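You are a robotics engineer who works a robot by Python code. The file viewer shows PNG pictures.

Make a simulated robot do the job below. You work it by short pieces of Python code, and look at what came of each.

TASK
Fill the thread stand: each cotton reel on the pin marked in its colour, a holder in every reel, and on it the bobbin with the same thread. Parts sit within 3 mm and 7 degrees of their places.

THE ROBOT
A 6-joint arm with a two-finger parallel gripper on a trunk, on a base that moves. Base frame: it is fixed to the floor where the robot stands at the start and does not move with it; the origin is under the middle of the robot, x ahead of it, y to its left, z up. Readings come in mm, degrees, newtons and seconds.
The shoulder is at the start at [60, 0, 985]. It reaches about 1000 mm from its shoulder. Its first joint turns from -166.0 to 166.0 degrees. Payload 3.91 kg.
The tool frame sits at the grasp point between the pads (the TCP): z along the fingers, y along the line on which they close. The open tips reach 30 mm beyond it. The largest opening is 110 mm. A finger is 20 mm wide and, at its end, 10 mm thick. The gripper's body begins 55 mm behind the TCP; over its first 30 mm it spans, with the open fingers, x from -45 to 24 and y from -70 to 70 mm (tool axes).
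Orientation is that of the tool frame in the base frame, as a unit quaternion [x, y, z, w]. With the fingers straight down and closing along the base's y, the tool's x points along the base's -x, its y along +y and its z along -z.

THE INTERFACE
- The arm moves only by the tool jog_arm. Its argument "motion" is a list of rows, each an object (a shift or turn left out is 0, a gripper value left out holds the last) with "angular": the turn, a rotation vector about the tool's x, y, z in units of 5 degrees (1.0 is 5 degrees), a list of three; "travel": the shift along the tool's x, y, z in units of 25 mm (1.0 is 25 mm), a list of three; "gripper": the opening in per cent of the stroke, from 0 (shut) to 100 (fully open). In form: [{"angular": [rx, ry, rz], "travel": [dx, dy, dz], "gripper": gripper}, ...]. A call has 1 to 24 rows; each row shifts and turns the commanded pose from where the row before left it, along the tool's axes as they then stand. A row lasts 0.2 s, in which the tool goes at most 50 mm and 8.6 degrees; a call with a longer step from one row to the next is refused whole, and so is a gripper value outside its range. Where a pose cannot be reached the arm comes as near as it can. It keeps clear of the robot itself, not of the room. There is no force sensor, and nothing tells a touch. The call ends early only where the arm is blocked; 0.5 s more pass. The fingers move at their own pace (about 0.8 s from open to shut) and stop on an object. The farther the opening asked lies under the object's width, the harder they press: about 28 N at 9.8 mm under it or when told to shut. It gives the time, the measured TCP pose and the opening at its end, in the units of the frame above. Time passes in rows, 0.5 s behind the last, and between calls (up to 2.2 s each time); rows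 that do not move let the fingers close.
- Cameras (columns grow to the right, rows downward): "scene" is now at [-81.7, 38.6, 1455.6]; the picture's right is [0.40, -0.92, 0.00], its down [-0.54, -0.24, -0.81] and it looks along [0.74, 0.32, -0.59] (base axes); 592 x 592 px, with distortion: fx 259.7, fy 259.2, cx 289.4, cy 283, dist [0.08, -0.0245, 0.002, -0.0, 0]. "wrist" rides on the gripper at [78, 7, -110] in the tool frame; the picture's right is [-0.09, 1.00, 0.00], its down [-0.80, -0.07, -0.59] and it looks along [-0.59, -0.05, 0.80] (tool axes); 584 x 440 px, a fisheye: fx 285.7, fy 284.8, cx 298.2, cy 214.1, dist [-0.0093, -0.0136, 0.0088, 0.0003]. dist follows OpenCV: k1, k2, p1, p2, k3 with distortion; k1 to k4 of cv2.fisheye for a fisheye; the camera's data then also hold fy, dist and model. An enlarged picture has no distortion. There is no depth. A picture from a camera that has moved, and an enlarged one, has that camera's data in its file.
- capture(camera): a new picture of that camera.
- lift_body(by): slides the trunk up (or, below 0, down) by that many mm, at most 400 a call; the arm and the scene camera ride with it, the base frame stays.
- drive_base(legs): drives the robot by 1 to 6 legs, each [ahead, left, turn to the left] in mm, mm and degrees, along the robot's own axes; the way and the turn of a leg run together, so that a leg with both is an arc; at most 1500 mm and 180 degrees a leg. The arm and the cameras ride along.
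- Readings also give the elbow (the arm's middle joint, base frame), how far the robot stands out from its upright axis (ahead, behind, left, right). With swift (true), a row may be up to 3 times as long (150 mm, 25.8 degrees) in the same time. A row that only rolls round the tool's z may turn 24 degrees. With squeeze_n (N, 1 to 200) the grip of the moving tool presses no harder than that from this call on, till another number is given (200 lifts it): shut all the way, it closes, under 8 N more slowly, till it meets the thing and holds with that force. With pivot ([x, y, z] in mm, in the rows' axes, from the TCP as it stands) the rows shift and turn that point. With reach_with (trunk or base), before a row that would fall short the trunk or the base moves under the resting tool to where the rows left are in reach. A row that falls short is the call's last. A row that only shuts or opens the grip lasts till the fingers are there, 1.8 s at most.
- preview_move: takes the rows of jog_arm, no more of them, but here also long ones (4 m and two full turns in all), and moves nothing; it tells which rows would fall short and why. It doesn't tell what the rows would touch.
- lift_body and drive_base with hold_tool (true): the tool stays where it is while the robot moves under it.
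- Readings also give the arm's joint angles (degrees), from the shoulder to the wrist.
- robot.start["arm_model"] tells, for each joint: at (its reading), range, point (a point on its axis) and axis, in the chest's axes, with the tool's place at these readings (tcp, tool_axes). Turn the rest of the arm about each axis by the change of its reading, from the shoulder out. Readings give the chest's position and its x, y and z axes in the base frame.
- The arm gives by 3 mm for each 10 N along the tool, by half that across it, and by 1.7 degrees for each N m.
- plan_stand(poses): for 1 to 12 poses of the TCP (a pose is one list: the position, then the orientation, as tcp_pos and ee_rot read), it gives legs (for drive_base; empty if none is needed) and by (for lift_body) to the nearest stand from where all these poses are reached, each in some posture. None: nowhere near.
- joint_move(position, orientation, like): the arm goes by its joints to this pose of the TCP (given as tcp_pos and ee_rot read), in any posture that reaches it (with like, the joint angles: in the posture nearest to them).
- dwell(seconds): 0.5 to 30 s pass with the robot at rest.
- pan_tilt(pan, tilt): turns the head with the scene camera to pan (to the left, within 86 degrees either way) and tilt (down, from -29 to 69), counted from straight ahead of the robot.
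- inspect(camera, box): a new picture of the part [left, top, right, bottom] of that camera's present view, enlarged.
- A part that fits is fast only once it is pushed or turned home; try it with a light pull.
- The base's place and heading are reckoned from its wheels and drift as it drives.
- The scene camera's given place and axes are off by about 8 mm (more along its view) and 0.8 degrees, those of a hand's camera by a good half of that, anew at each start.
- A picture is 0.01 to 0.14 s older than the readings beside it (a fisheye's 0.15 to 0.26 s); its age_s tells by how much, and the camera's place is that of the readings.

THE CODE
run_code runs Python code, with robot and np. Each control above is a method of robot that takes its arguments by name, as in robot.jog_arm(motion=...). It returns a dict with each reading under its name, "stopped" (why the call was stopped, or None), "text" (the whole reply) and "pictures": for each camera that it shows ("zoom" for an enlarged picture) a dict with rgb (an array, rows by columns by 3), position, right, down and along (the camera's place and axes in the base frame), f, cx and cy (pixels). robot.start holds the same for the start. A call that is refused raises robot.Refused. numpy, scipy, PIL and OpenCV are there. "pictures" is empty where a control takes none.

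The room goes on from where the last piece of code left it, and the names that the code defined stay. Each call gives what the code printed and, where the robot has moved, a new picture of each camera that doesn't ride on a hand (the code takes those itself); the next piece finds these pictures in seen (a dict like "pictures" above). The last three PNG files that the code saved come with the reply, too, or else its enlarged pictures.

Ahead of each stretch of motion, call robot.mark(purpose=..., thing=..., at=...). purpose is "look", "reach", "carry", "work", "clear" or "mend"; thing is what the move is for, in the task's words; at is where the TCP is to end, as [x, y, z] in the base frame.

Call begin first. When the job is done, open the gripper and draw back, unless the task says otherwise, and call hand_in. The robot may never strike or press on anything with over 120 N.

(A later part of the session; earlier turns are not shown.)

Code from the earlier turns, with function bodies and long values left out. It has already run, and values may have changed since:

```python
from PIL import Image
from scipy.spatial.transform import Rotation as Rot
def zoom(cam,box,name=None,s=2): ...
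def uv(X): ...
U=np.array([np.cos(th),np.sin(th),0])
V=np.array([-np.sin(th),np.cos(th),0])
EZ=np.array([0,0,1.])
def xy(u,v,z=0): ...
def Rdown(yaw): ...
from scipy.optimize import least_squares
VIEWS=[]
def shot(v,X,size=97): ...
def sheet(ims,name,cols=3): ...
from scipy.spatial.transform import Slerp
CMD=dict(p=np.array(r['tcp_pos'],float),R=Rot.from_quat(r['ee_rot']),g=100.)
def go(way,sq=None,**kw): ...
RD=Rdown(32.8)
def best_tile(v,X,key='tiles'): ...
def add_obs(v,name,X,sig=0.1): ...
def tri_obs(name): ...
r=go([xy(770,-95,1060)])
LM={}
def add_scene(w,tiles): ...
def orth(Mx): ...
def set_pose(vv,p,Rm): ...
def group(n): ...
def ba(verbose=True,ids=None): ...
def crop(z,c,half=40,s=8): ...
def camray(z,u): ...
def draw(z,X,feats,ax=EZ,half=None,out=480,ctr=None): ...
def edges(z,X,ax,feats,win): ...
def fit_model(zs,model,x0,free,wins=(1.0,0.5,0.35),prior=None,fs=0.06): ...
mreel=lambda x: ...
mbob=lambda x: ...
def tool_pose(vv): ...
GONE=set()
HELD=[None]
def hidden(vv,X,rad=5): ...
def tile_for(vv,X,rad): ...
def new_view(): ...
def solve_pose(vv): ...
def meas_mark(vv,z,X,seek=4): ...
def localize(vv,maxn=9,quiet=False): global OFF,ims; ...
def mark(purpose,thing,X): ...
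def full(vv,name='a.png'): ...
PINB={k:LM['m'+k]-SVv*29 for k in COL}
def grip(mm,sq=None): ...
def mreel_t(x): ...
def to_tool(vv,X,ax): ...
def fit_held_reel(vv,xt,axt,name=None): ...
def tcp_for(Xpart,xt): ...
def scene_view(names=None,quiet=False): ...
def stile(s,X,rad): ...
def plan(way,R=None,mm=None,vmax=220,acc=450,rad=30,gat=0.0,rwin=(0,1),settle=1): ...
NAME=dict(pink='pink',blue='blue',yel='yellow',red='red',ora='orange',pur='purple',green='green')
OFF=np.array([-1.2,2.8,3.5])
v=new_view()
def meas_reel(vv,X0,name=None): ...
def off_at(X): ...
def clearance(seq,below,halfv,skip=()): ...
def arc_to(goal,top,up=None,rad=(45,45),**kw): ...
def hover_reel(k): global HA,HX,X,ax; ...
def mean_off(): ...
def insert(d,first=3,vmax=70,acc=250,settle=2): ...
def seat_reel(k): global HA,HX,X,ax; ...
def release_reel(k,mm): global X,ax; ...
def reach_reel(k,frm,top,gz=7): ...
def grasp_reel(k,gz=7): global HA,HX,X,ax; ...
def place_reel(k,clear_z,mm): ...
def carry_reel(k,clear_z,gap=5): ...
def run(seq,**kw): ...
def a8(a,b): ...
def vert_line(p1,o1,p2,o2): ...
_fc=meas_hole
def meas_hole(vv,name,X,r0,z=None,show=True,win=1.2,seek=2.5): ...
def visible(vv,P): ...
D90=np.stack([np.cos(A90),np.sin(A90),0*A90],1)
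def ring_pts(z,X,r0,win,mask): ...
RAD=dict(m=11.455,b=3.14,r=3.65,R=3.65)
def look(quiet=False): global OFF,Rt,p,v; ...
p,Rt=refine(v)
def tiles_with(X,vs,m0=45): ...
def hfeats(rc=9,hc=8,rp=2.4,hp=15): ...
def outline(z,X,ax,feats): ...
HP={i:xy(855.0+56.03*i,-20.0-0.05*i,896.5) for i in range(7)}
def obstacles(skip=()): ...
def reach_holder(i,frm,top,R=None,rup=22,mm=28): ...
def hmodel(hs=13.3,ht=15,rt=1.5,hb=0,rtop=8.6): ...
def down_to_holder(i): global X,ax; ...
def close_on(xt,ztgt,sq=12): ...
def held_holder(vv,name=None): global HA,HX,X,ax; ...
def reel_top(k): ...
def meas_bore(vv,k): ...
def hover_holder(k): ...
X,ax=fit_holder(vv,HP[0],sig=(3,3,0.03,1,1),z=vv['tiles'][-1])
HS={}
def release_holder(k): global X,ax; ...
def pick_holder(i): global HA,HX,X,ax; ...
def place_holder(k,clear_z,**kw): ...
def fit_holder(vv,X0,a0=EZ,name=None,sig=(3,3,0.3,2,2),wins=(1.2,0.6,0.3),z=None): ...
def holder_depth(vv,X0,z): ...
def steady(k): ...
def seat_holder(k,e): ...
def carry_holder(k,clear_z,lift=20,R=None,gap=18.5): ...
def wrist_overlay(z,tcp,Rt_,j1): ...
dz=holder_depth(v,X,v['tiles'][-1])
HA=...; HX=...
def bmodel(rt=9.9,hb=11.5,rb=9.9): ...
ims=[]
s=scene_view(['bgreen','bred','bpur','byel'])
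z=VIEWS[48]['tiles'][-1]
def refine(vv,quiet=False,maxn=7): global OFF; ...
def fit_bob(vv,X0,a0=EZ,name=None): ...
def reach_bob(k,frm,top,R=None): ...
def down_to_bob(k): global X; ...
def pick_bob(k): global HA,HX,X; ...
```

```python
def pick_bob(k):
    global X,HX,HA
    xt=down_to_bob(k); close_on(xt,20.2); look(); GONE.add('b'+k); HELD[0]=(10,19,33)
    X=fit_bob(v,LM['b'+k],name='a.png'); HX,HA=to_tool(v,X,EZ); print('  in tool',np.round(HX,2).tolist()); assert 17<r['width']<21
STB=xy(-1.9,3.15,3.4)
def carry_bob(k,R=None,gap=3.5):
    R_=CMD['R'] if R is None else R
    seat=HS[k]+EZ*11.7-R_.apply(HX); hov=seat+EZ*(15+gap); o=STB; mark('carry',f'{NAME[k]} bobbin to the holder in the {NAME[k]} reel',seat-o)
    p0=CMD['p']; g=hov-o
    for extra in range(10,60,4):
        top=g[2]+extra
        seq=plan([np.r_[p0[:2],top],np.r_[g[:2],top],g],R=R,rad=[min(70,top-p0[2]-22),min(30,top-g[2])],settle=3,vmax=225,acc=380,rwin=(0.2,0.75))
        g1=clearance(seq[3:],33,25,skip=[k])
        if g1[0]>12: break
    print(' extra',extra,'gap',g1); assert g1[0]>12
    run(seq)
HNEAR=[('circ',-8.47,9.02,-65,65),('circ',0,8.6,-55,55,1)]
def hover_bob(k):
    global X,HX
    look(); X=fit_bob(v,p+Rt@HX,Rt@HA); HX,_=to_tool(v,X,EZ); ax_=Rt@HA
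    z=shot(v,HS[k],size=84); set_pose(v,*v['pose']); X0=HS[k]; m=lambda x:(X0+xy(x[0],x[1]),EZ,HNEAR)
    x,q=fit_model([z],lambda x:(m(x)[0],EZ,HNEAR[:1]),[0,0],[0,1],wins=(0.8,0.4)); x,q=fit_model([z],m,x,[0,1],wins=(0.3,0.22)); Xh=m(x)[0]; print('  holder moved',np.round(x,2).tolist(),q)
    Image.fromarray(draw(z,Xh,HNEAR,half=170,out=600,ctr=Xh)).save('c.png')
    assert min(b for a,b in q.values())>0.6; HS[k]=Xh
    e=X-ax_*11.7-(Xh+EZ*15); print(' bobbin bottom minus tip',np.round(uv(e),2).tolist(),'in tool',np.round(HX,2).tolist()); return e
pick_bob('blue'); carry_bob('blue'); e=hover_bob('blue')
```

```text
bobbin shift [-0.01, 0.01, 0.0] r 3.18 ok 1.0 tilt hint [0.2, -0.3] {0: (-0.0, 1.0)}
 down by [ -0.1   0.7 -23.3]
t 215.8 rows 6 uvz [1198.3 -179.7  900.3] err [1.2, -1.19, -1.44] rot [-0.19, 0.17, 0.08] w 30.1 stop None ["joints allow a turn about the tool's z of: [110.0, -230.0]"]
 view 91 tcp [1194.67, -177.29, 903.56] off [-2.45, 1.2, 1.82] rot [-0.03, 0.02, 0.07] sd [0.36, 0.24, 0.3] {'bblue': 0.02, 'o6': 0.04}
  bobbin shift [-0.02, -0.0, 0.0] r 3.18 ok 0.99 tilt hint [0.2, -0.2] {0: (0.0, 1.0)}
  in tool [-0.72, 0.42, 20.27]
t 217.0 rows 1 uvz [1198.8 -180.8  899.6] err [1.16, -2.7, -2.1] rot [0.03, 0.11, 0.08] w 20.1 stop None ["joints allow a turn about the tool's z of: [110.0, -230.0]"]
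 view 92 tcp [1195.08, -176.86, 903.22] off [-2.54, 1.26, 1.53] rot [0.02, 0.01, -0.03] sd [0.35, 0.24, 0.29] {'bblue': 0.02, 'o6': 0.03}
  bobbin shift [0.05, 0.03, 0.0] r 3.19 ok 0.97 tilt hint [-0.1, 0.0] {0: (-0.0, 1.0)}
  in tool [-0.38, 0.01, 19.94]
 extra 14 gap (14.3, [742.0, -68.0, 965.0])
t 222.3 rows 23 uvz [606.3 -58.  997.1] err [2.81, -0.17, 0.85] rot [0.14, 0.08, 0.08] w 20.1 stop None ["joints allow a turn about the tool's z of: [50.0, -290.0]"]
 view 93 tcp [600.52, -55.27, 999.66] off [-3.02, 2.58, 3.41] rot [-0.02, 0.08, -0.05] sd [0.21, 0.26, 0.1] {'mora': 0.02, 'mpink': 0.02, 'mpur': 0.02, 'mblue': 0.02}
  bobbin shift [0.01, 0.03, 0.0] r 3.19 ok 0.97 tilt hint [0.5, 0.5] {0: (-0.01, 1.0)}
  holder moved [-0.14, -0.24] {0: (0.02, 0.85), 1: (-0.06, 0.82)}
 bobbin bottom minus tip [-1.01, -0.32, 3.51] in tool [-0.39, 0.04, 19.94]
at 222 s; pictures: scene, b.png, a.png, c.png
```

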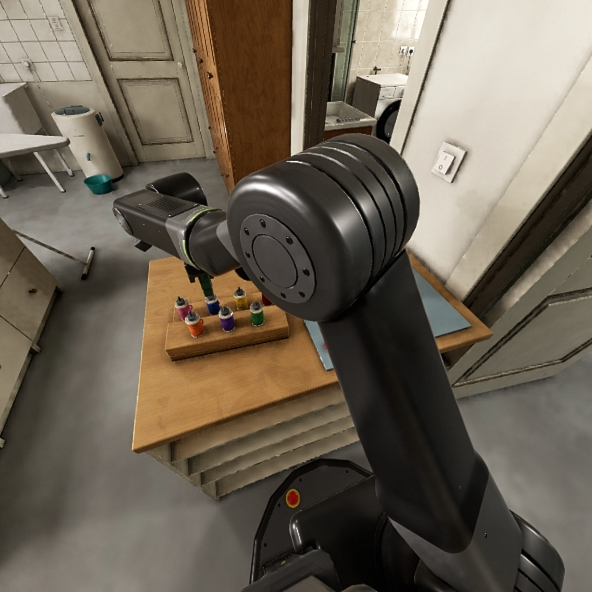

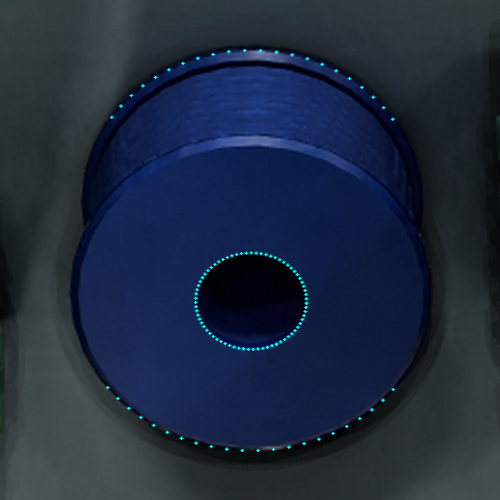

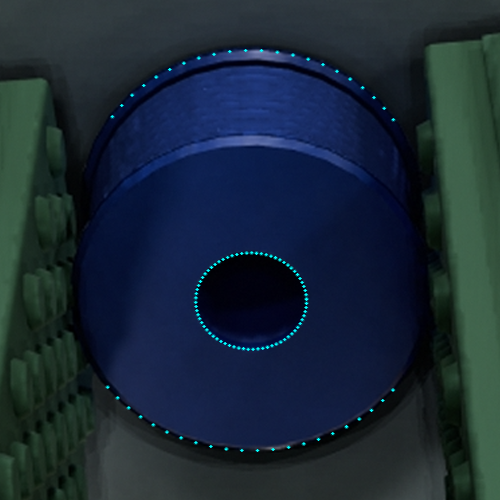

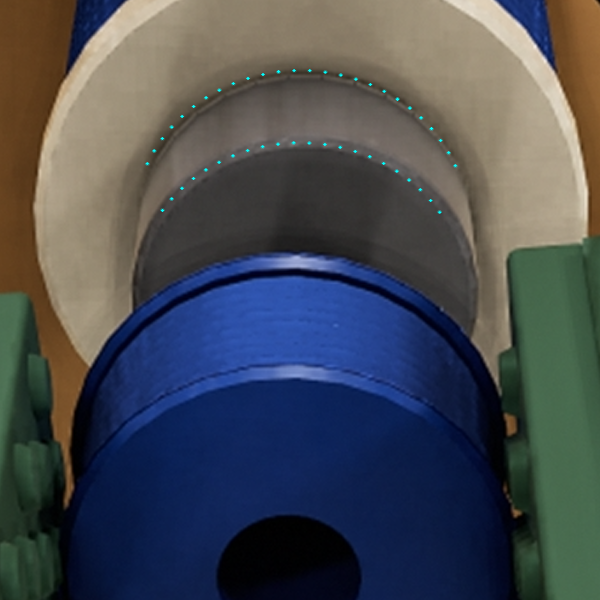

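```python
HS['blue']=HS['blue']-xy(-0.14,-0.24)
HNEAR=[('circ',0,8.6,-80,80,1)]
def meas_holder_near(k,z=None):
    if z is None: z=shot(v,HS[k],size=84); set_pose(v,*v['pose'])
    X0=HS[k]; m=lambda x:(X0+xy(x[0],x[1]),EZ,HNEAR)
    x,q=fit_model([z],m,[0,0],[0,1],wins=(0.7,0.4,0.25)); Xh=m(x)[0]; print('  holder moved',np.round(x,2).tolist(),q)
    Image.fromarray(draw(z,Xh,HNEAR+[('circ',-8.47,9.02,-65,65)],half=110,out=700,ctr=Xh-EZ*4)).save('c.png'); return Xh,q[0][1]
Xh,q=meas_holder_near('blue'); print(uv(X-(Rt@HA)*11.7-Xh-EZ*15))
```

```text
holder moved [0.12, -0.01] {0: (0.0, 0.97)}
[-1.3 -0.5  3.5]
at 222 s; pictures: c.png
```

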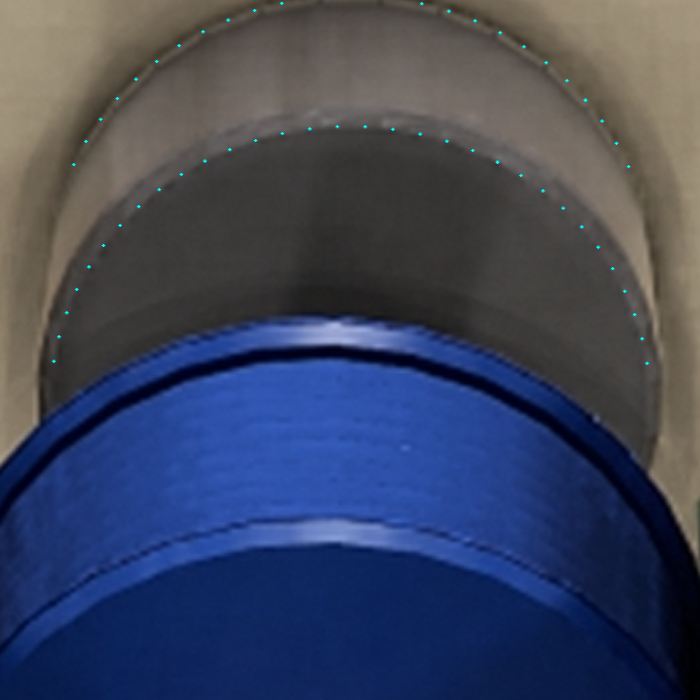

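```python
def hover_bob(k):
    global X,HX
    look(); X=fit_bob(v,p+Rt@HX,Rt@HA); HX,_=to_tool(v,X,EZ); ax_=Rt@HA
    Xh,q=meas_holder_near(k); assert q>0.6 and np.linalg.norm(Xh-HS[k])<0.6; HS[k]=(Xh+HS[k])/2
    e=X-ax_*11.7-(HS[k]+EZ*15); print(' bobbin bottom minus tip',np.round(uv(e),2).tolist(),'in tool',np.round(HX,2).tolist()); return e
def seat_bob(k,e):
    global X,HX
    assert np.hypot(*e[:2])<3
    dO=uv(OFF-STB); d=np.r_[-e[:2],-e[2]-15-0.5]+xy(*(dO*[0.75,0.6,0.6])); print(' by',np.round(uv(d),2).tolist())
    insert(d,first=1.5,vmax=35,acc=100); look(); X=fit_bob(v,p+Rt@HX,Rt@HA,'b.png'); hx,_=to_tool(v,X,EZ)
    g=X-HS[k]-EZ*11.7; print(' bobbin minus seat',np.round(uv(g),2).tolist(),'in tool',np.round(hx,2).tolist())
    zw=shot(v,X-EZ*12,size=120); set_pose(v,*v['pose']); Image.fromarray(zw['rgb']).save('a.png'); return g
HS['blue']=(Xh+HS['blue'])/2; e=X-(Rt@HA)*11.7-HS['blue']-EZ*15
g=seat_bob('blue',e)
```

```text
by [0.37, 0.21, -19.0]
t 223.8 rows 7 uvz [604.4 -58.2 976.8] err [0.53, -0.57, -0.45] rot [0.03, 0.11, 0.08] w 20.1 stop None ["joints allow a turn about the tool's z of: [50.0, -290.0]"]
 view 94 tcp [601.72, -55.06, 981.12] off [-2.19, 2.58, 3.87] rot [-0.01, 0.04, -0.05] sd [0.18, 0.23, 0.09] {'mora': 0.02, 'mpink': 0.02, 'mpur': 0.02, 'mblue': 0.02}
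  bobbin shift [0.06, 0.02, 0.0] r 3.24 ok 0.78 tilt hint [-0.3, 1.7] {0: (0.0, 1.0)}
 bobbin minus seat [0.08, -0.31, -0.03] in tool [-0.45, 0.06, 19.94]
at 224 s; pictures: scene, b.png, a.png
```

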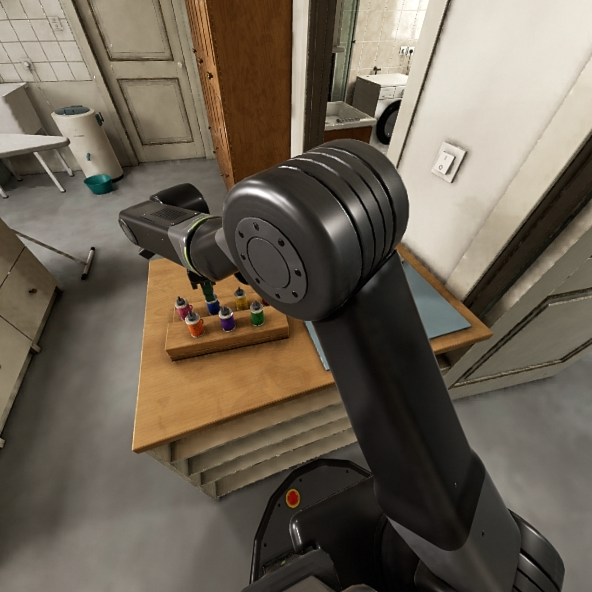

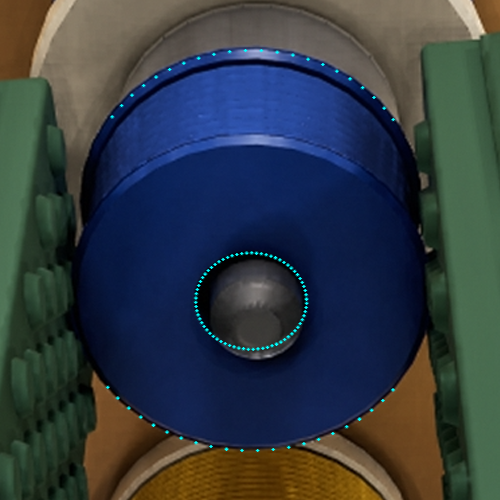

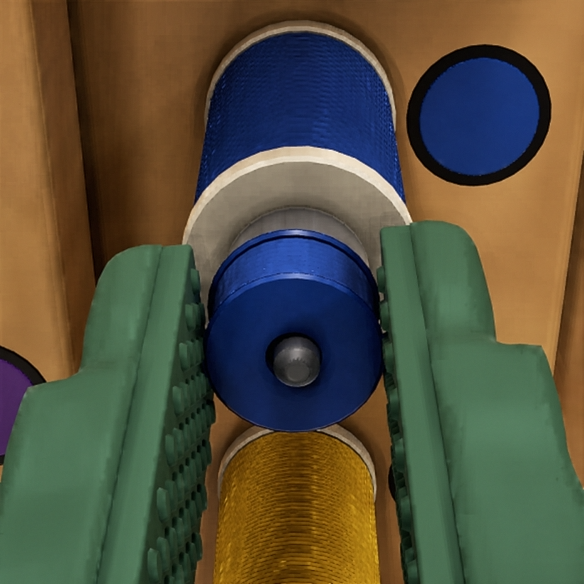

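```python
BS={}
def fit_bob_outer(vv,X0,name=None):
    z=shot(vv,X0-EZ*3,size=84); set_pose(vv,*vv['pose'])
    ft=[('circ',0,3.18,-100,100,1),('circ',-11.4,10.1,-45,45)]
    m=lambda x:(X0+xy(x[0],x[1]),EZ,ft); x,q=fit_model([z],m,[0,0],[0,1],wins=(0.9,0.5,0.25)); X1=m(x)[0]
    if name: Image.fromarray(draw(z,X1,ft+[('circ',0,10.1,125,235)],out=500)).save(name)
    print('  bobbin shift',np.round(x,2).tolist(),q); return X1
def seat_bob(k,e):
    global X,HX
    assert np.hypot(*e[:2])<3
    dO=uv(OFF-STB); d=np.r_[-e[:2],-e[2]-15-0.5]+xy(*(dO*[0.75,0.5,0.6])); print(' by',np.round(uv(d),2).tolist())
    insert(d,first=1.5,vmax=35,acc=100); look(); X=fit_bob_outer(v,p+Rt@HX,'b.png'); hx,_=to_tool(v,X,EZ)
    g=X-HS[k]-EZ*11.7; print(' bobbin minus seat',np.round(uv(g),2).tolist(),'in tool',np.round(hx,2).tolist()); return g,np.linalg.norm(hx-HX)
def release_bob(k):
    global X
    mark('clear',NAME[k]+' bobbin',CMD['p']+EZ*30)
    grip(30); HELD[0]=None; look(); X=fit_bob_outer(v,np.r_[X[:2],HS[k][2]+11.7],'a.png'); BS[k]=X; print(' bobbin from pin',np.round(uv(X-PINB[k]),2).tolist())
release_bob('blue')
R90=Rdown(32.8+90)
reach_bob('pink','blue',1008,R=R90); full(v,'b.png')
```

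```text
t 224.6 rows 1 uvz [605.2 -58.6 977.9] err [1.34, -0.97, 0.65] rot [0.03, 0.11, 0.08] w 29.9 stop None ["joints allow a turn about the tool's z of: [50.0, -290.0]"]
 view 95 tcp [601.6, -54.41, 981.33] off [-2.3, 3.22, 4.08] rot [-0.02, -0.07, -0.02] sd [0.18, 0.2, 0.09] {'mora': 0.02, 'mpink': 0.02, 'mpur': 0.04, 'mblue': 0.04, 'myel': 0.02}
  bobbin shift [-0.25, 0.56] {0: (-0.01, 1.0), 1: (0.09, 0.94)}
 bobbin from pin [-0.34, 0.74, 75.6]
 gap (15.5, [742.0, -68.0, 965.0])
Traceback (most recent call last):
  File "code67", line 21, in <module>
    reach_bob('pink','blue',1008,R=R90); full(v,'b.png')
    ~~~~~~~~~^^^^^^^^^^^^^^^^^^^^^^^^^^
  File "code63", line 42, in reach_bob
    run(seq); look()
    ~~~^^^^^
  File "code38", line 4, in run
    t=robot.preview_move(motion=to_rows(seq))['text']
      ~~~~~~~~~~~~~~~~~~^^^^^^^^^^^^^^^^^^^^^
Refused: the rows must be a list of 1 to 24 entries
at 225 s; pictures: scene, a.png
```

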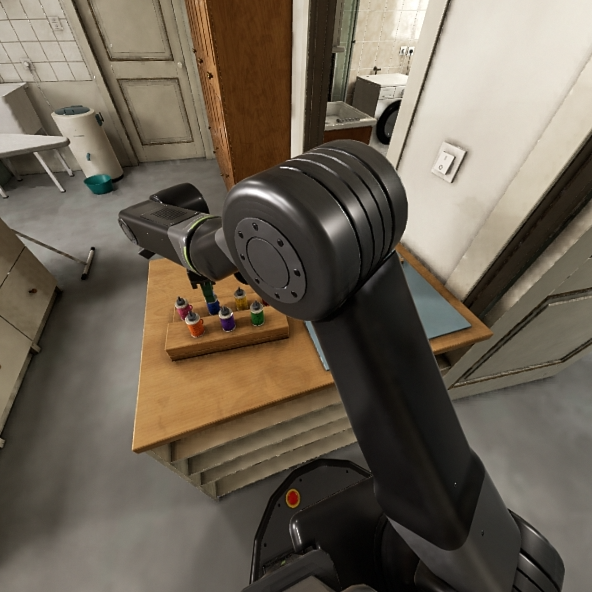

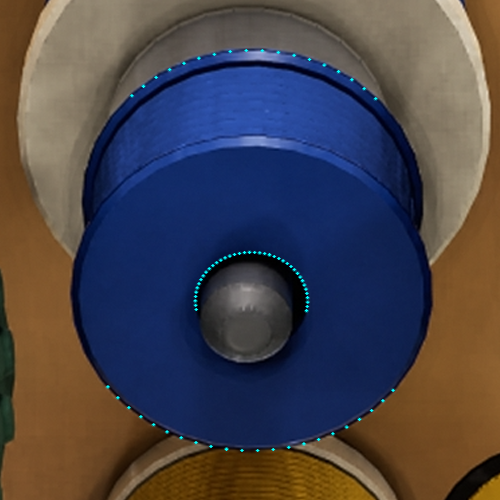

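```python
_plan=plan
def plan(way,R=None,rwin=None,**kw):
    seq=_plan(way,**kw)
    if R is None or (CMD['R'].inv()*R).magnitude()<1e-4: return seq
    n=len(seq)-kw.get('settle',1); i0=3; m=min(n-i0-1,15); assert m>=12,(n,m)
    inc=np.r_[0.45,np.ones(m-2),0.45]; fr=np.r_[np.zeros(i0),np.cumsum(inc)/inc.sum(),np.ones(len(seq)-i0-m)]
    Rs=Slerp([0,1],Rot.concatenate([CMD['R'],R]))(np.clip(fr,0,1))
    return [(a,Rs[i],g) for i,(a,b,g) in enumerate(seq)]
def reach_bob(k,frm,top,R=None,vmax=235):
    X=LM['b'+k]; o=off_at(X); mark('reach',NAME[k]+' bobbin',X+EZ*20-o)
    p0=CMD['p']; up=np.r_[p0[:2],top-o[2]]; goal=X+EZ*(30+14)-o; over=np.r_[goal[:2],up[2]]
    seq=plan([up,over,goal],R=R,rad=[15,75],mm=30,settle=2,gat=0.2,vmax=vmax); g=clearance(seq,30,28,skip=[frm,'b'+k]); print(' gap',g); assert g[0]>8
    run(seq); look()
reach_bob('pink','blue',1010,R=R90,vmax=205); full(v,'b.png')
```

```text
gap (17.5, [742.0, -68.0, 965.0])
t 229.3 rows 20 uvz [1110.9  -54.3  923.6] err [1.52, -0.9, -1.65] rot [0.05, 0.16, -0.13] w 29.9 stop None ["joints allow a turn about the tool's z of: [190.0, -150.0]"]
 view 96 tcp [1107.7, -51.22, 928.02] off [-1.66, 2.22, 2.78] rot [0.01, 0.11, -0.16] sd [0.26, 0.35, 0.26] {'bpink': 0.66, 'byel': 0.01, 'o3': 0.26, 'o6': 1.0, 'o2': 0.06, 'o1': 0.4}
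at 229 s; pictures: scene, b.png
```

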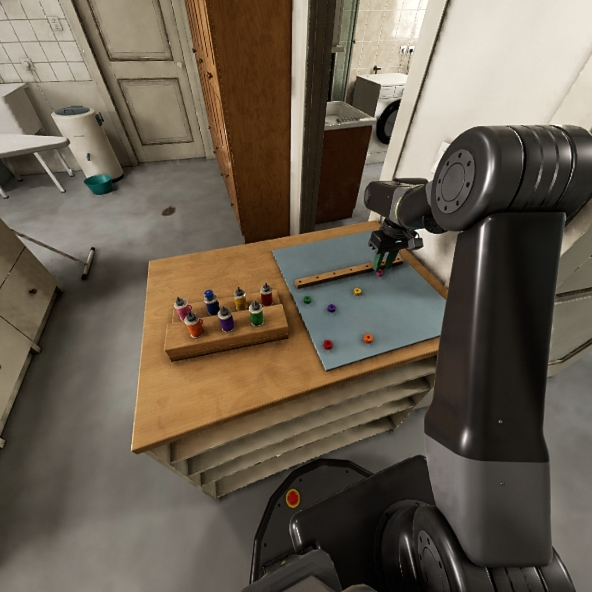

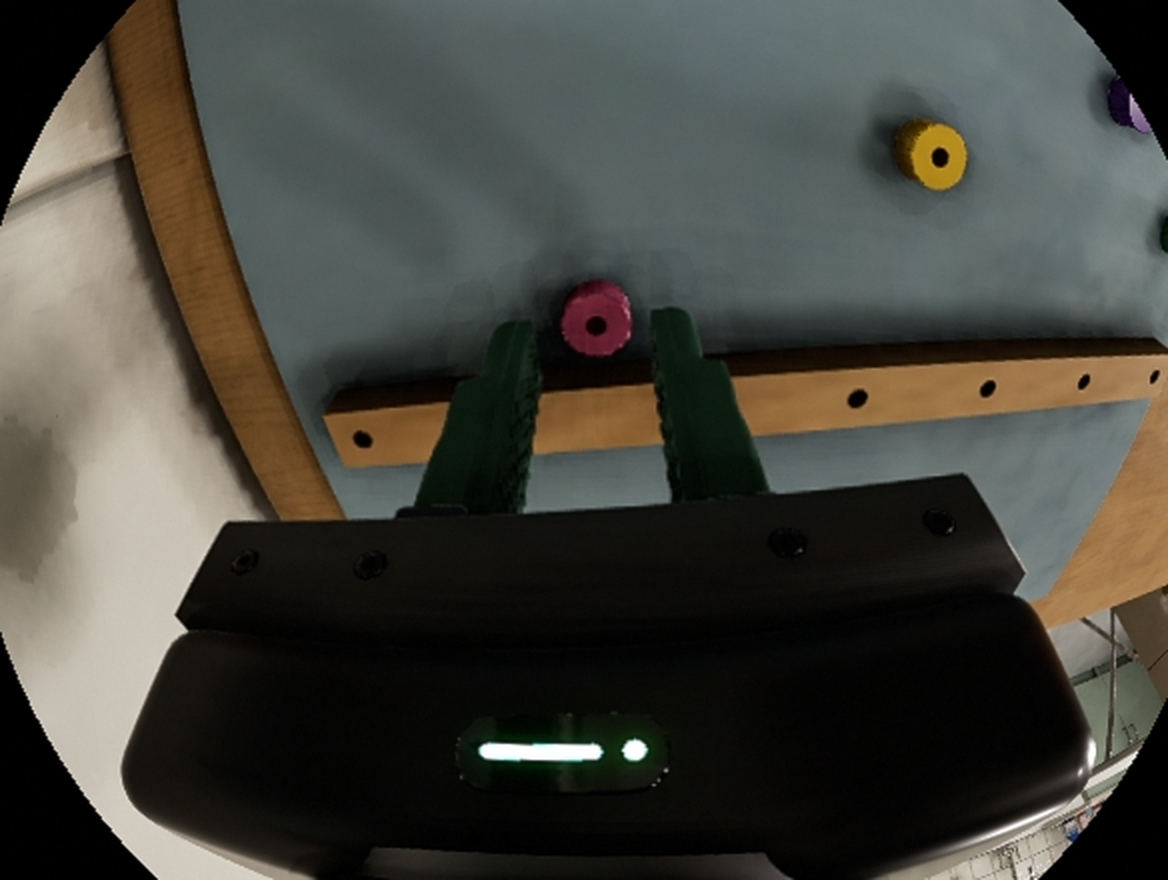

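```python
def relocalize(vv,names,sp=3,sr=0.6):
    global OFF,p,Rt
    O=[]
    for n in names:
        if not visible(vv,LM[n]+D90*RAD[n[0]]).mean()>0.9: continue
        z=tile_for(vv,LM[n],8); X_,rr,e,q=_fc(vv,n,LM[n],RAD[n[0]],z,False,seek=3)
        if q>0.6: d=(X_-vv['pose'][0])@vv['pose'][1]; O.append((n,d/np.linalg.norm(d),rr))
    p0,R0=vv['prior']
    def f(x):
        Rm=Rot.from_rotvec(np.radians(x[3:])).as_matrix()@R0
        return np.concatenate([np.cross(Rm@d,LM[n]-p0-x[:3])/0.06 for n,d,_ in O]+[x/[sp,sp,sp,sr,sr,sr]])
    s_=least_squares(f,np.zeros(6)); x=s_.x; set_pose(vv,p0+x[:3],Rot.from_rotvec(np.radians(x[3:])).as_matrix()@R0)
    vv['sd']=np.sqrt(np.diag(np.linalg.inv(s_.jac.T@s_.jac))); p,Rt=tool_pose(vv); OFF=p-vv['cmd']['p']
    tilt=np.degrees(Rot.from_matrix(Rt@vv['cmd']['R'].as_matrix().T).as_rotvec())
    print(' view',vv['id'],'tcp',np.round(uv(p),2).tolist(),'off',np.round(uv(OFF),2).tolist(),'rot',np.round(uv(tilt),2).tolist(),'sd',np.round(vv['sd'],2).tolist(),{n:(round(float(np.linalg.norm(s_.fun[3*i:3*i+3])*0.06),2),round(float(rr),2)) for i,(n,d,rr) in enumerate(O)})
relocalize(v,['bpink','byel','o6','o3','o2','o1']); v['bad']=True
```

```text
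view 96 tcp [1107.94, -51.85, 927.42] off [-1.42, 1.59, 2.18] rot [0.17, 0.38, -0.37] sd [0.13, 0.27, 0.16, 0.09, 0.05, 0.02] {'bpink': (0.17, 3.19), 'byel': (0.14, 3.16), 'o6': (0.06, 3.81), 'o3': (0.04, 3.8), 'o2': (0.04, 3.78), 'o1': (0.01, 3.75)}
at 229 s; pictures: none, as the robot has not moved
```

```python
def look90():
    global v
    v=new_view(); relocalize(v,['bpink','byel','o6','o3','o2','o1']); v['bad']=True
k='pink'
X=fit_bob(v,LM['bpink']); d=X+EZ*20.2-p+(OFF-xy(-1.8,2.0,2.2))*0.4; print(uv(d))
go([CMD['p']+d],vmax=80,acc=280,settle=2); look90(); X=fit_bob(v,LM['bpink'],name='b.png'); xt,_=to_tool(v,X,EZ); print('in tool',xt)
close_on(xt,20.2); look90(); GONE.add('bpink'); HELD[0]=(10,19,33)
X=fit_bob(v,LM['bpink'],name='a.png'); HX,HA=to_tool(v,X,EZ); print('in tool',np.round(HX,2).tolist(),HA); assert 17<r['width']<21
carry_bob('pink',R=RD); e=hover_bob('pink')
```

```text
bobbin shift [-0.08, 0.17, 0.0] r 3.18 ok 0.88 tilt hint [-0.3, -0.1] {0: (-0.0, 1.0)}
[ -0.7   0.8 -23.9]
t 230.6 rows 6 uvz [1109.5  -52.1  899.8] err [0.76, 0.54, -1.5] rot [0.05, 0.16, -0.13] w 29.9 stop None ["joints allow a turn about the tool's z of: [190.0, -150.0]"]
 view 97 tcp [1105.94, -49.91, 903.19] off [-2.75, 2.73, 1.9] rot [0.17, 0.36, -0.4] sd [0.1, 0.21, 0.14, 0.08, 0.04, 0.02] {'bpink': (0.1, 3.19), 'byel': (0.13, 3.15), 'o6': (0.03, 3.81), 'o3': (0.02, 3.79), 'o2': (0.06, 3.75), 'o1': (0.03, 3.75)}
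  bobbin shift [-0.05, 0.11, 0.0] r 3.18 ok 1.0 tilt hint [-0.3, 0.1] {0: (0.0, 1.0)}
in tool [ 1.1 -1.3 19.9]
t 231.6 rows 1 uvz [1109.7  -53.7  900. ] err [-0.17, -0.31, -1.48] rot [-0.06, 0.36, -0.03] w 20.0 stop None ["joints allow a turn about the tool's z of: [190.0, -150.0]"]
 view 98 tcp [1107.41, -50.65, 903.9] off [-2.48, 2.75, 2.42] rot [0.23, 0.33, -0.3] sd [0.1, 0.21, 0.14, 0.08, 0.04, 0.02] {'bpink': (0.1, 3.18), 'byel': (0.12, 3.13), 'o6': (0.05, 3.79), 'o3': (0.08, 3.76), 'o2': (0.01, 3.73), 'o1': (0.08, 3.71)}
  bobbin shift [0.05, 0.11, 0.0] r 3.19 ok 0.98 tilt hint [-0.5, 0.2] {0: (0.0, 1.0)}
in tool [0.38, 0.04, 20.62] [-0.  0. -1.]
 extra 14 gap (15.8, [742.0, -68.0, 965.0])
t 236.8 rows 22 uvz [537.1 -52.1 998.4] err [2.59, -0.61, 1.51] rot [-0.08, 0.14, 0.08] w 19.9 stop None ["joints allow a turn about the tool's z of: [40.0, -290.0]"]
 view 99 tcp [531.94, -48.16, 1000.98] off [-2.59, 3.3, 4.09] rot [-0.03, 0.02, 0.08] sd [0.39, 0.42, 0.19] {'mora': 0.02, 'mpink': 0.02}
  bobbin shift [-0.32, 0.02, 0.0] r 2.87 ok 0.57 tilt hint [-0.1, -1.5] {0: (0.0, 1.0)}
Traceback (most recent call last):
  File "code70", line 10, in <module>
    carry_bob('pink',R=RD); e=hover_bob('pink')
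                              ~~~~~~~~~^^^^^^^^
  File "code66", line 4, in hover_bob
    look(); X=fit_bob(v,p+Rt@HX,Rt@HA); HX,_=to_tool(v,X,EZ); ax_=Rt@HA
              ~~~~~~~^^^^^^^^^^^^^^^^^
  File "code63", line 36, in fit_bob
    print('  bobbin shift',np.round(uv(X1-X0),2).tolist(),'r',round(rr,2),'ok',round(q,2),'tilt hint',np.round(x,1).tolist(),q2); assert q>0.7
                                                                                                                                         ^^^^^
AssertionError
at 237 s; pictures: scene, b.png, a.png
```

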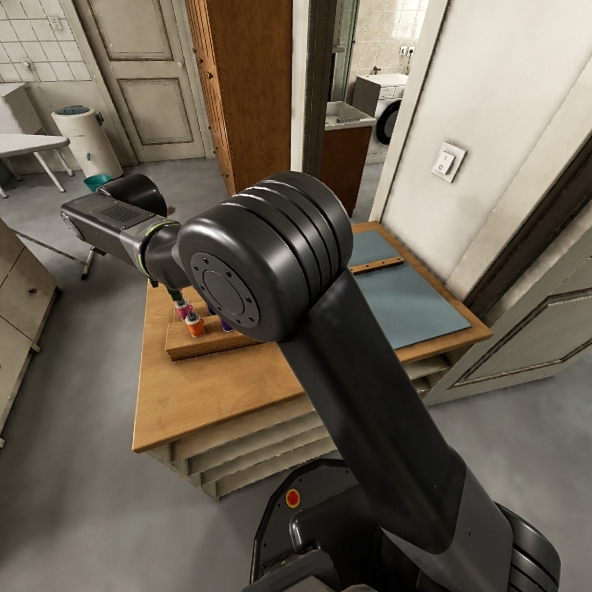

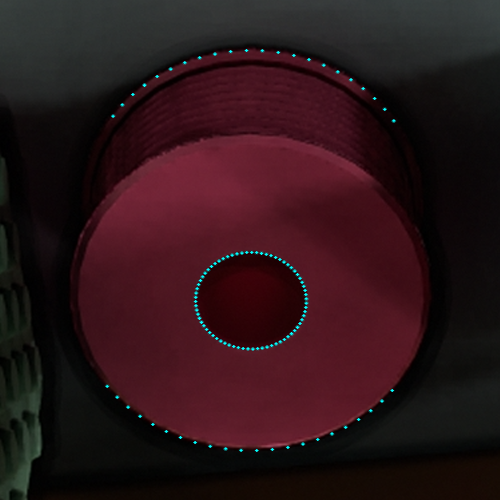

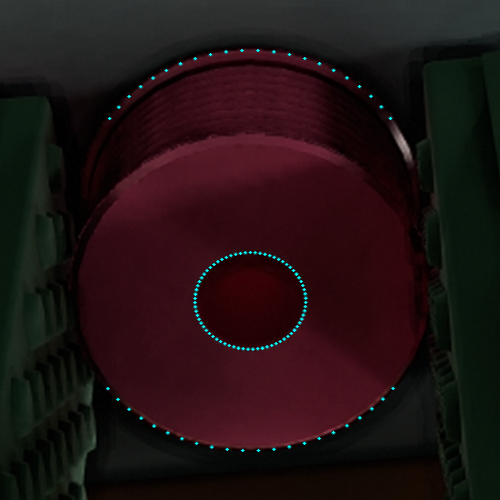

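```python
X=fit_bob_outer(v,p+Rt@HX,'a.png'); hx,_=to_tool(v,X,EZ); print(np.round(hx,2).tolist(),np.round(HX,2).tolist())
Xh,q=meas_holder_near('pink')
```

```text
bobbin shift [0.05, -0.0] {0: (-0.01, 1.0), 1: (0.12, 0.44)}
[0.33, 0.04, 20.62] [0.38, 0.04, 20.62]
  holder moved [0.02, -0.29] {0: (-0.0, 1.0)}
at 237 s; pictures: a.png, c.png
```

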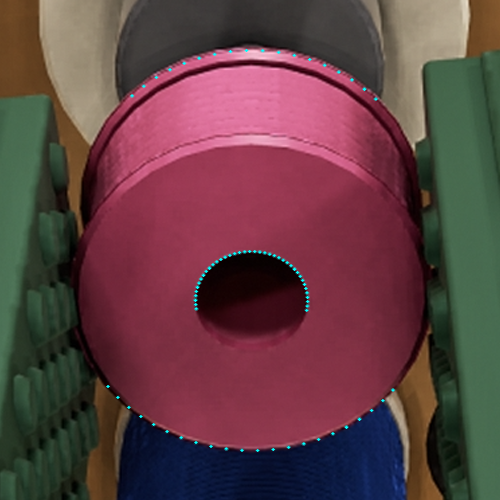

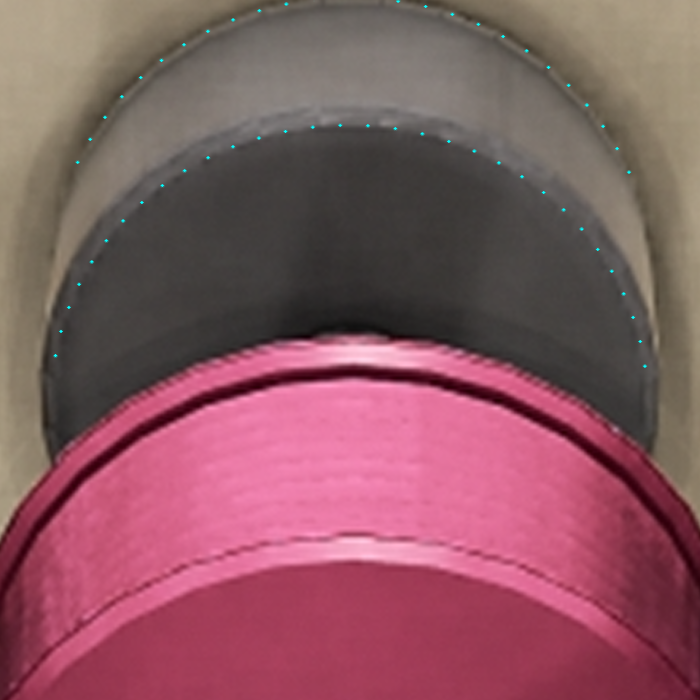

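```python
def hover_bob(k):
    global X,HX
    look(); X=fit_bob_outer(v,p+Rt@HX); hx,_=to_tool(v,X,EZ); assert np.linalg.norm(hx-HX)<0.5; HX=hx; ax_=Rt@HA
    Xh,q=meas_holder_near(k); assert q>0.6 and np.linalg.norm(Xh-HS[k])<0.6; HS[k]=0.7*Xh+0.3*HS[k]
    e=X-ax_*11.7-(HS[k]+EZ*15); print(' bobbin bottom minus tip',np.round(uv(e),2).tolist(),'in tool',np.round(HX,2).tolist()); return e
def finish_bob(k,e):
    g,sl=seat_bob(k,e)
    if abs(g[2])<1.2 and np.hypot(*g[:2])<1.3 and sl<0.6: release_bob(k); return True
    print('NOT RELEASED')
HS['pink']=0.8*Xh+0.2*HS['pink']; e=X-EZ*11.7-HS['pink']-EZ*15; print(uv(e))
finish_bob('pink',e)
```

```text
[-0.7  0.4  4.2]
 by [0.15, -0.3, -19.28]
t 238.3 rows 7 uvz [536.2 -53.  978.5] err [1.49, -1.24, 0.88] rot [-0.08, 0.14, 0.08] w 19.9 stop None ["joints allow a turn about the tool's z of: [40.0, -290.0]"]
 view 100 tcp [533.05, -48.81, 981.82] off [-1.64, 2.94, 4.21] rot [-0.05, 0.0, 0.09] sd [0.36, 0.4, 0.19] {'mora': 0.02, 'mpink': 0.02}
  bobbin shift [0.06, -0.01] {0: (0.0, 1.0), 1: (0.0, 1.0)}
 bobbin minus seat [0.46, -0.3, 0.03] in tool [0.32, 0.03, 20.62]
t 239.1 rows 1 uvz [536.6 -52.9 978.5] err [1.9, -1.15, 0.88] rot [-0.11, 0.03, 0.08] w 29.8 stop None ["joints allow a turn about the tool's z of: [40.0, -290.0]"]
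 view 101 tcp [532.19, -49.31, 981.62] off [-2.49, 2.44, 4.0] rot [-0.12, -0.03, 0.07] sd [0.34, 0.3, 0.19] {'mora': 0.02, 'mpink': 0.02, 'mblue': 0.09}
  bobbin shift [-0.81, -0.35] {0: (0.01, 1.0), 1: (-0.02, 0.83)}
 bobbin from pin [-0.63, -0.6, 75.6]
at 239 s; pictures: scene, b.png, a.png
```

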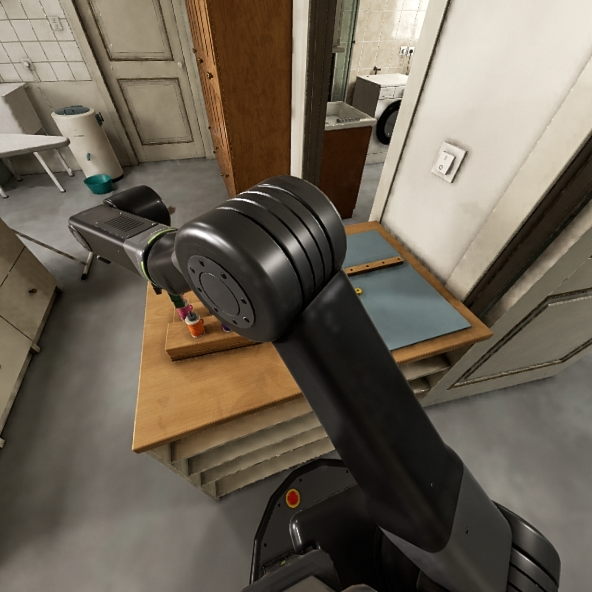

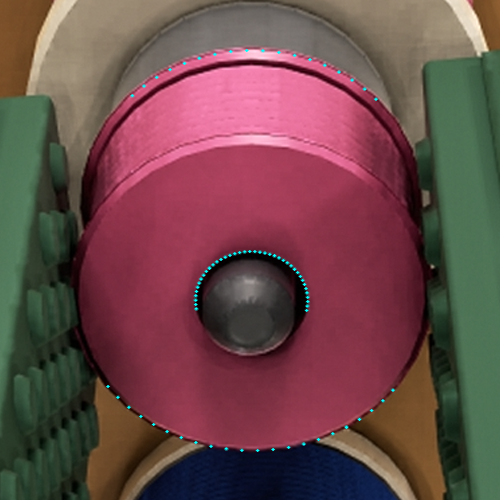

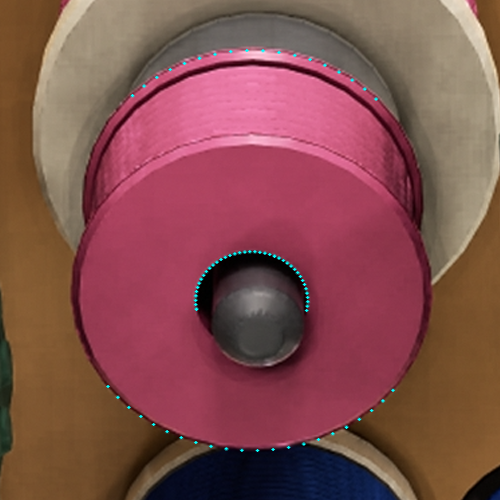

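```python
def reach_bob(k,frm):
    X=LM['b'+k]; o=off_at(X); mark('reach',NAME[k]+' bobbin',X+EZ*20-o)
    p0=CMD['p']; goal=X+EZ*(30+14)-o
    for extra in range(28,90,4):
        up=p0+EZ*extra; over=np.r_[goal[:2],up[2]]
        seq=plan([up,over,goal],rad=[extra-14,75],mm=30,settle=2,gat=0.2,vmax=235); g=clearance(seq,30,28,skip=[frm,'b'+k])
        if g[0]>12: break
    print(' extra',extra,'gap',g); assert g[0]>12
    run(seq); look()
def fit_bob(vv,X0,a0=EZ,name=None):
    z=shot(vv,X0-a0*3,size=84); set_pose(vv,*vv['pose'])
    X1,rr,e,q=_fc(vv,'b',X0,3.16,z,False,seek=2)
    ft=[('circ',0,3.18,-100,100,1)]; m=lambda x:(X1+xy(x[0],x[1]),EZ,ft); x,q2=fit_model([z],m,[0,0],[0,1],wins=(0.6,0.4,0.25)); X2=m(x)[0]
    if q>0.85 and abs(rr-3.18)<0.06: X2=X1
    if name: Image.fromarray(draw(z,X2,bmodel(10.1,11.4,10.1),a0,out=500)).save(name)
    print('  bobbin shift',np.round(uv(X2-X0),2).tolist(),'r',round(rr,2),'ok',round(q,2),np.round(x,2).tolist(),q2); assert q2[0][1]>0.75
    return X2
def do_bob(k,frm):
    reach_bob(k,frm); pick_bob(k); carry_bob(k); e=hover_bob(k); return finish_bob(k,e)
do_bob('yel','pink')
```

```text
extra 28 gap (15.1, [602.0, -55.0, 965.0])
t 243.2 rows 17 uvz [1006.9 -104.7  924.5] err [2.68, -1.46, -0.42] rot [-0.19, 0.17, 0.08] w 29.8 stop None ["joints allow a turn about the tool's z of: [90.0, -250.0]"]
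 view 102 tcp [1002.8, -100.97, 928.21] off [-1.42, 2.31, 3.29] rot [-0.12, 0.0, -0.01] sd [0.28, 0.25, 0.15] {'byel': 0.03, 'o2': 0.02, 'o3': 0.03, 'bora': 0.03}
  bobbin shift [-0.0, -0.06, 0.0] r 3.18 ok 1.0 [0.0, -0.0] {0: (0.0, 1.0)}
 down by [ -0.4   0.1 -24.3]
t 244.6 rows 6 uvz [1003.6 -102.8  899.1] err [-0.16, 0.44, -1.55] rot [-0.19, 0.17, 0.08] w 29.8 stop None ["joints allow a turn about the tool's z of: [90.0, -250.0]"]
 view 103 tcp [1001.18, -100.27, 903.94] off [-2.63, 2.93, 3.29] rot [-0.13, 0.04, -0.0] sd [0.24, 0.22, 0.15] {'byel': 0.03, 'o2': 0.02, 'o3': 0.04, 'bora': 0.09}
  bobbin shift [-0.0, -0.05, 0.0] r 3.18 ok 1.0 [-0.0, -0.0] {0: (0.01, 1.0)}
  in tool [-0.93, -0.52, 20.65]
t 245.8 rows 1 uvz [1005.6 -103.8  900.6] err [1.15, -0.12, 0.22] rot [0.08, -0.14, 0.08] w 19.5 stop None ["joints allow a turn about the tool's z of: [90.0, -250.0]"]
 view 104 tcp [1001.39, -101.12, 903.19] off [-3.07, 2.56, 2.81] rot [-0.1, 0.05, 0.02] sd [0.27, 0.32, 0.16] {'byel': 0.35, 'o2': 0.03, 'o3': 0.05, 'bora': 0.1}
  bobbin shift [-0.16, -0.42, 0.0] r 3.19 ok 0.86 [-0.01, 0.0] {0: (0.01, 1.0)}
  in tool [-0.56, -0.06, 19.9]
 extra 14 gap (15.5, [742.0, -68.0, 965.0])
t 249.9 rows 17 uvz [676.2 -66.5 996. ] err [1.55, -1.8, -0.18] rot [0.28, 0.16, 0.19] w 19.5 stop None ["joints allow a turn about the tool's z of: [50.0, -280.0]"]
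 view 105 tcp [671.02, -61.59, 999.23] off [-3.62, 3.11, 3.05] rot [0.07, 0.04, -0.03] sd [0.2, 0.23, 0.09] {'mora': 0.02, 'mpur': 0.02, 'mblue': 0.02, 'mgreen': 0.02, 'myel': 0.02}
  bobbin shift [-0.05, 0.02] {0: (-0.01, 1.0), 1: (0.13, 0.33)}
  holder moved [0.09, 0.16] {0: (0.0, 0.91)}
 bobbin bottom minus tip [-1.84, -0.08, 3.15] in tool [-0.52, -0.04, 19.9]
 by [0.55, 0.06, -18.86]
t 251.4 rows 7 uvz [675.3 -64.2 976.7] err [0.13, 0.48, -0.62] rot [0.28, 0.16, 0.19] w 19.5 stop None ["joints allow a turn about the tool's z of: [50.0, -280.0]"]
 view 106 tcp [672.57, -60.91, 980.63] off [-2.61, 3.72, 3.32] rot [0.1, 0.03, -0.04] sd [0.18, 0.23, 0.09] {'mpur': 0.02, 'mblue': 0.02, 'mgreen': 0.03, 'myel': 0.02}
  bobbin shift [-0.01, -0.01] {0: (-0.0, 1.0), 1: (0.02, 0.89)}
 bobbin minus seat [-0.29, 0.55, -0.44] in tool [-0.51, -0.06, 19.9]
t 252.5 rows 1 uvz [676.1 -65.5 975.9] err [0.93, -0.87, -1.42] rot [0.14, 0.08, 0.19] w 30.4 stop None ["joints allow a turn about the tool's z of: [50.0, -280.0]"]
 view 107 tcp [672.18, -61.28, 979.96] off [-3.0, 3.35, 2.65] rot [0.04, -0.03, -0.04] sd [0.17, 0.2, 0.09] {'mpur': 0.02, 'mblue': 0.02, 'mgreen': 0.02, 'myel': 0.02, 'mred': 0.02}
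  bobbin shift [-0.57, -0.23] {0: (-0.0, 1.0), 1: (0.04, 1.0)}
 bobbin from pin [0.57, 0.64, 75.6]
at 253 s; pictures: scene, c.png, b.png, a.png
```

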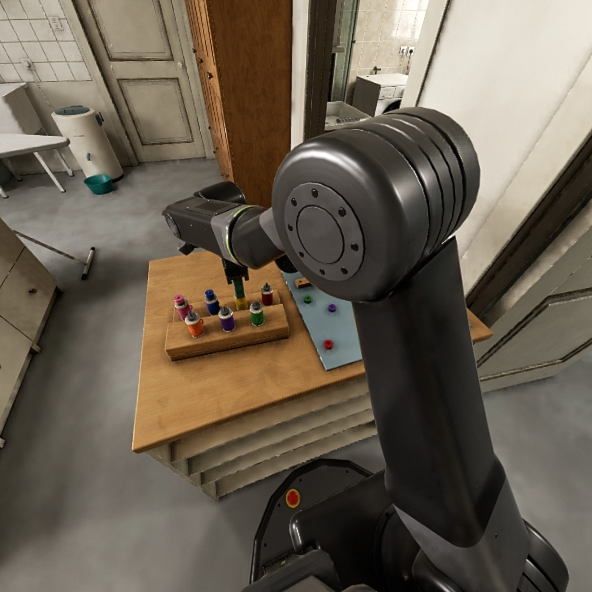

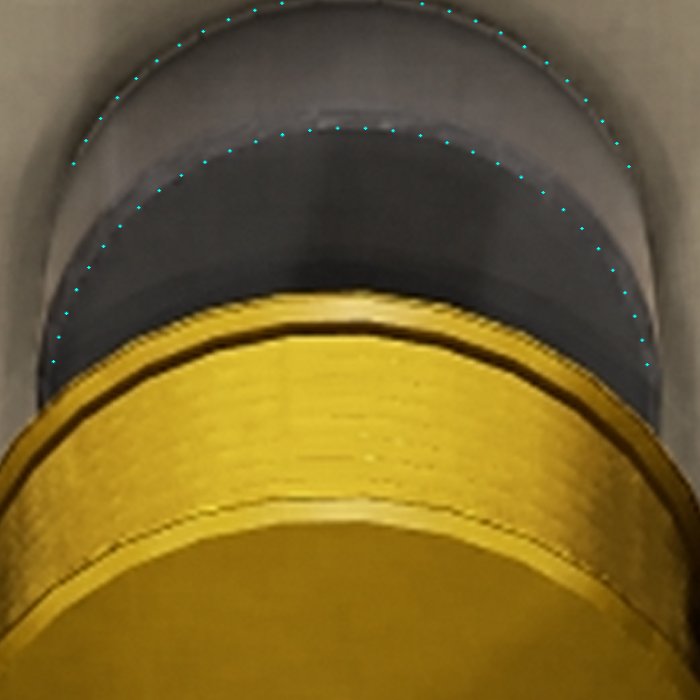

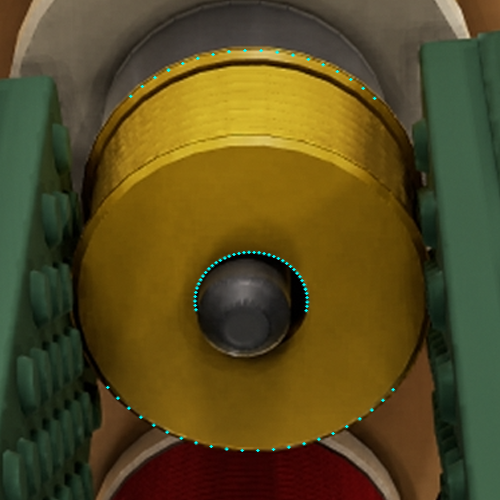

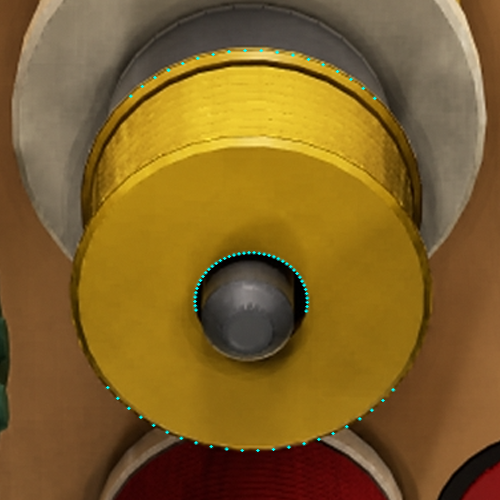

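```python
STB=xy(-2.05,3.15,3.5)
do_bob('ora','yel')
```

```text
extra 56 gap (13.7, [699.0, -143.0, 994.0])
t 256.2 rows 15 uvz [ 954.  -249.7  923. ] err [1.37, 0.99, -1.69] rot [0.14, 0.08, 0.19] w 30.4 stop None ["joints allow a turn about the tool's z of: [80.0, -250.0]"]
 view 108 tcp [950.35, -246.9, 927.47] off [-2.31, 3.81, 2.79] rot [0.09, 0.02, -0.1] sd [0.37, 0.31, 0.21] {'bora': 0.02, 'bpur': 0.02}
  bobbin shift [-0.0, -0.01, 0.0] r 3.18 ok 0.91 [0.01, -0.0] {0: (0.01, 1.0)}
 down by [  0.1  -0.7 -23.9]
t 257.5 rows 6 uvz [ 954.  -252.1  898.8] err [1.18, -0.69, -2.0] rot [0.14, 0.08, 0.19] w 30.4 stop None ["joints allow a turn about the tool's z of: [80.0, -250.0]"]
 view 109 tcp [949.7, -247.73, 903.34] off [-3.07, 3.64, 2.54] rot [0.06, 0.04, -0.09] sd [0.33, 0.27, 0.2] {'bora': 0.02, 'bpur': 0.02}
  bobbin shift [0.03, 0.01, 0.0] r 3.19 ok 0.87 [-0.0, 0.0] {0: (0.01, 1.0)}
  in tool [-0.97, -0.54, 20.06]
t 258.7 rows 1 uvz [ 953.  -251.5  899.8] err [-0.42, 0.39, -1.09] rot [0.0, -0.0, 0.08] w 19.8 stop None ["joints allow a turn about the tool's z of: [80.0, -250.0]"]
 view 110 tcp [950.45, -248.22, 903.03] off [-3.01, 3.63, 2.14] rot [-0.05, -0.01, 0.1] sd [0.33, 0.27, 0.2] {'bora': 0.02, 'bpur': 0.02}
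  bobbin shift [0.02, 0.02, 0.0] r 3.18 ok 0.74 [-0.01, 0.0] {0: (0.01, 1.0)}
  in tool [-0.2, 0.01, 19.75]
 extra 14 gap (14.6, [699.0, -143.0, 994.0])
t 263.2 rows 19 uvz [ 562.3 -133.2 1025.5] err [-0.03, -0.93, -0.43] rot [0.0, -0.0, 0.08] w 19.8 stop None ["joints allow a turn about the tool's z of: [40.0, -300.0]"]
 view 111 tcp [558.67, -128.66, 1029.34] off [-3.64, 3.64, 3.41] rot [-0.09, -0.09, -0.02] sd [0.2, 0.18, 0.2] {'mora': 0.02, 'mpink': 0.02, 'mblue': 0.02, 'myel': 0.03}
  bobbin shift [-0.03, 0.03] {0: (-0.01, 1.0), 1: (0.11, 0.56)}
  holder moved [-0.03, -0.07] {0: (-0.0, 1.0)}
 bobbin bottom minus tip [-1.55, 0.53, 3.41] in tool [-0.17, 0.04, 19.75]
 by [0.36, -0.28, -18.96]
t 264.9 rows 7 uvz [ 562.6 -132.9 1007.4] err [-0.04, -0.28, 0.43] rot [-0.08, 0.14, 0.08] w 19.8 stop None ["joints allow a turn about the tool's z of: [40.0, -300.0]"]
 view 112 tcp [559.21, -129.55, 1011.1] off [-3.46, 3.04, 4.13] rot [-0.0, -0.12, -0.02] sd [0.18, 0.16, 0.2] {'mora': 0.02, 'mpink': 0.02, 'mblue': 0.02, 'myel': 0.02}
  bobbin shift [0.01, 0.01] {0: (-0.01, 1.0), 1: (0.08, 0.89)}
 bobbin minus seat [-1.01, -0.32, 0.17] in tool [-0.18, 0.04, 19.75]
t 265.7 rows 1 uvz [ 562.6 -133.1 1005.9] err [-0.06, -0.5, -1.07] rot [-0.11, 0.03, 0.08] w 30.1 stop None ["joints allow a turn about the tool's z of: [40.0, -300.0]"]
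 view 113 tcp [559.41, -129.55, 1009.95] off [-3.26, 3.03, 2.98] rot [-0.11, -0.1, -0.02] sd [0.16, 0.13, 0.14] {'mora': 0.02, 'mpur': 0.02, 'mpink': 0.02, 'mblue': 0.02, 'myel': 0.02}
  bobbin shift [0.48, 0.09] {0: (-0.01, 1.0), 1: (0.11, 0.83)}
 bobbin from pin [-0.07, -0.03, 75.6]
at 266 s; pictures: scene, c.png, b.png, a.png
```

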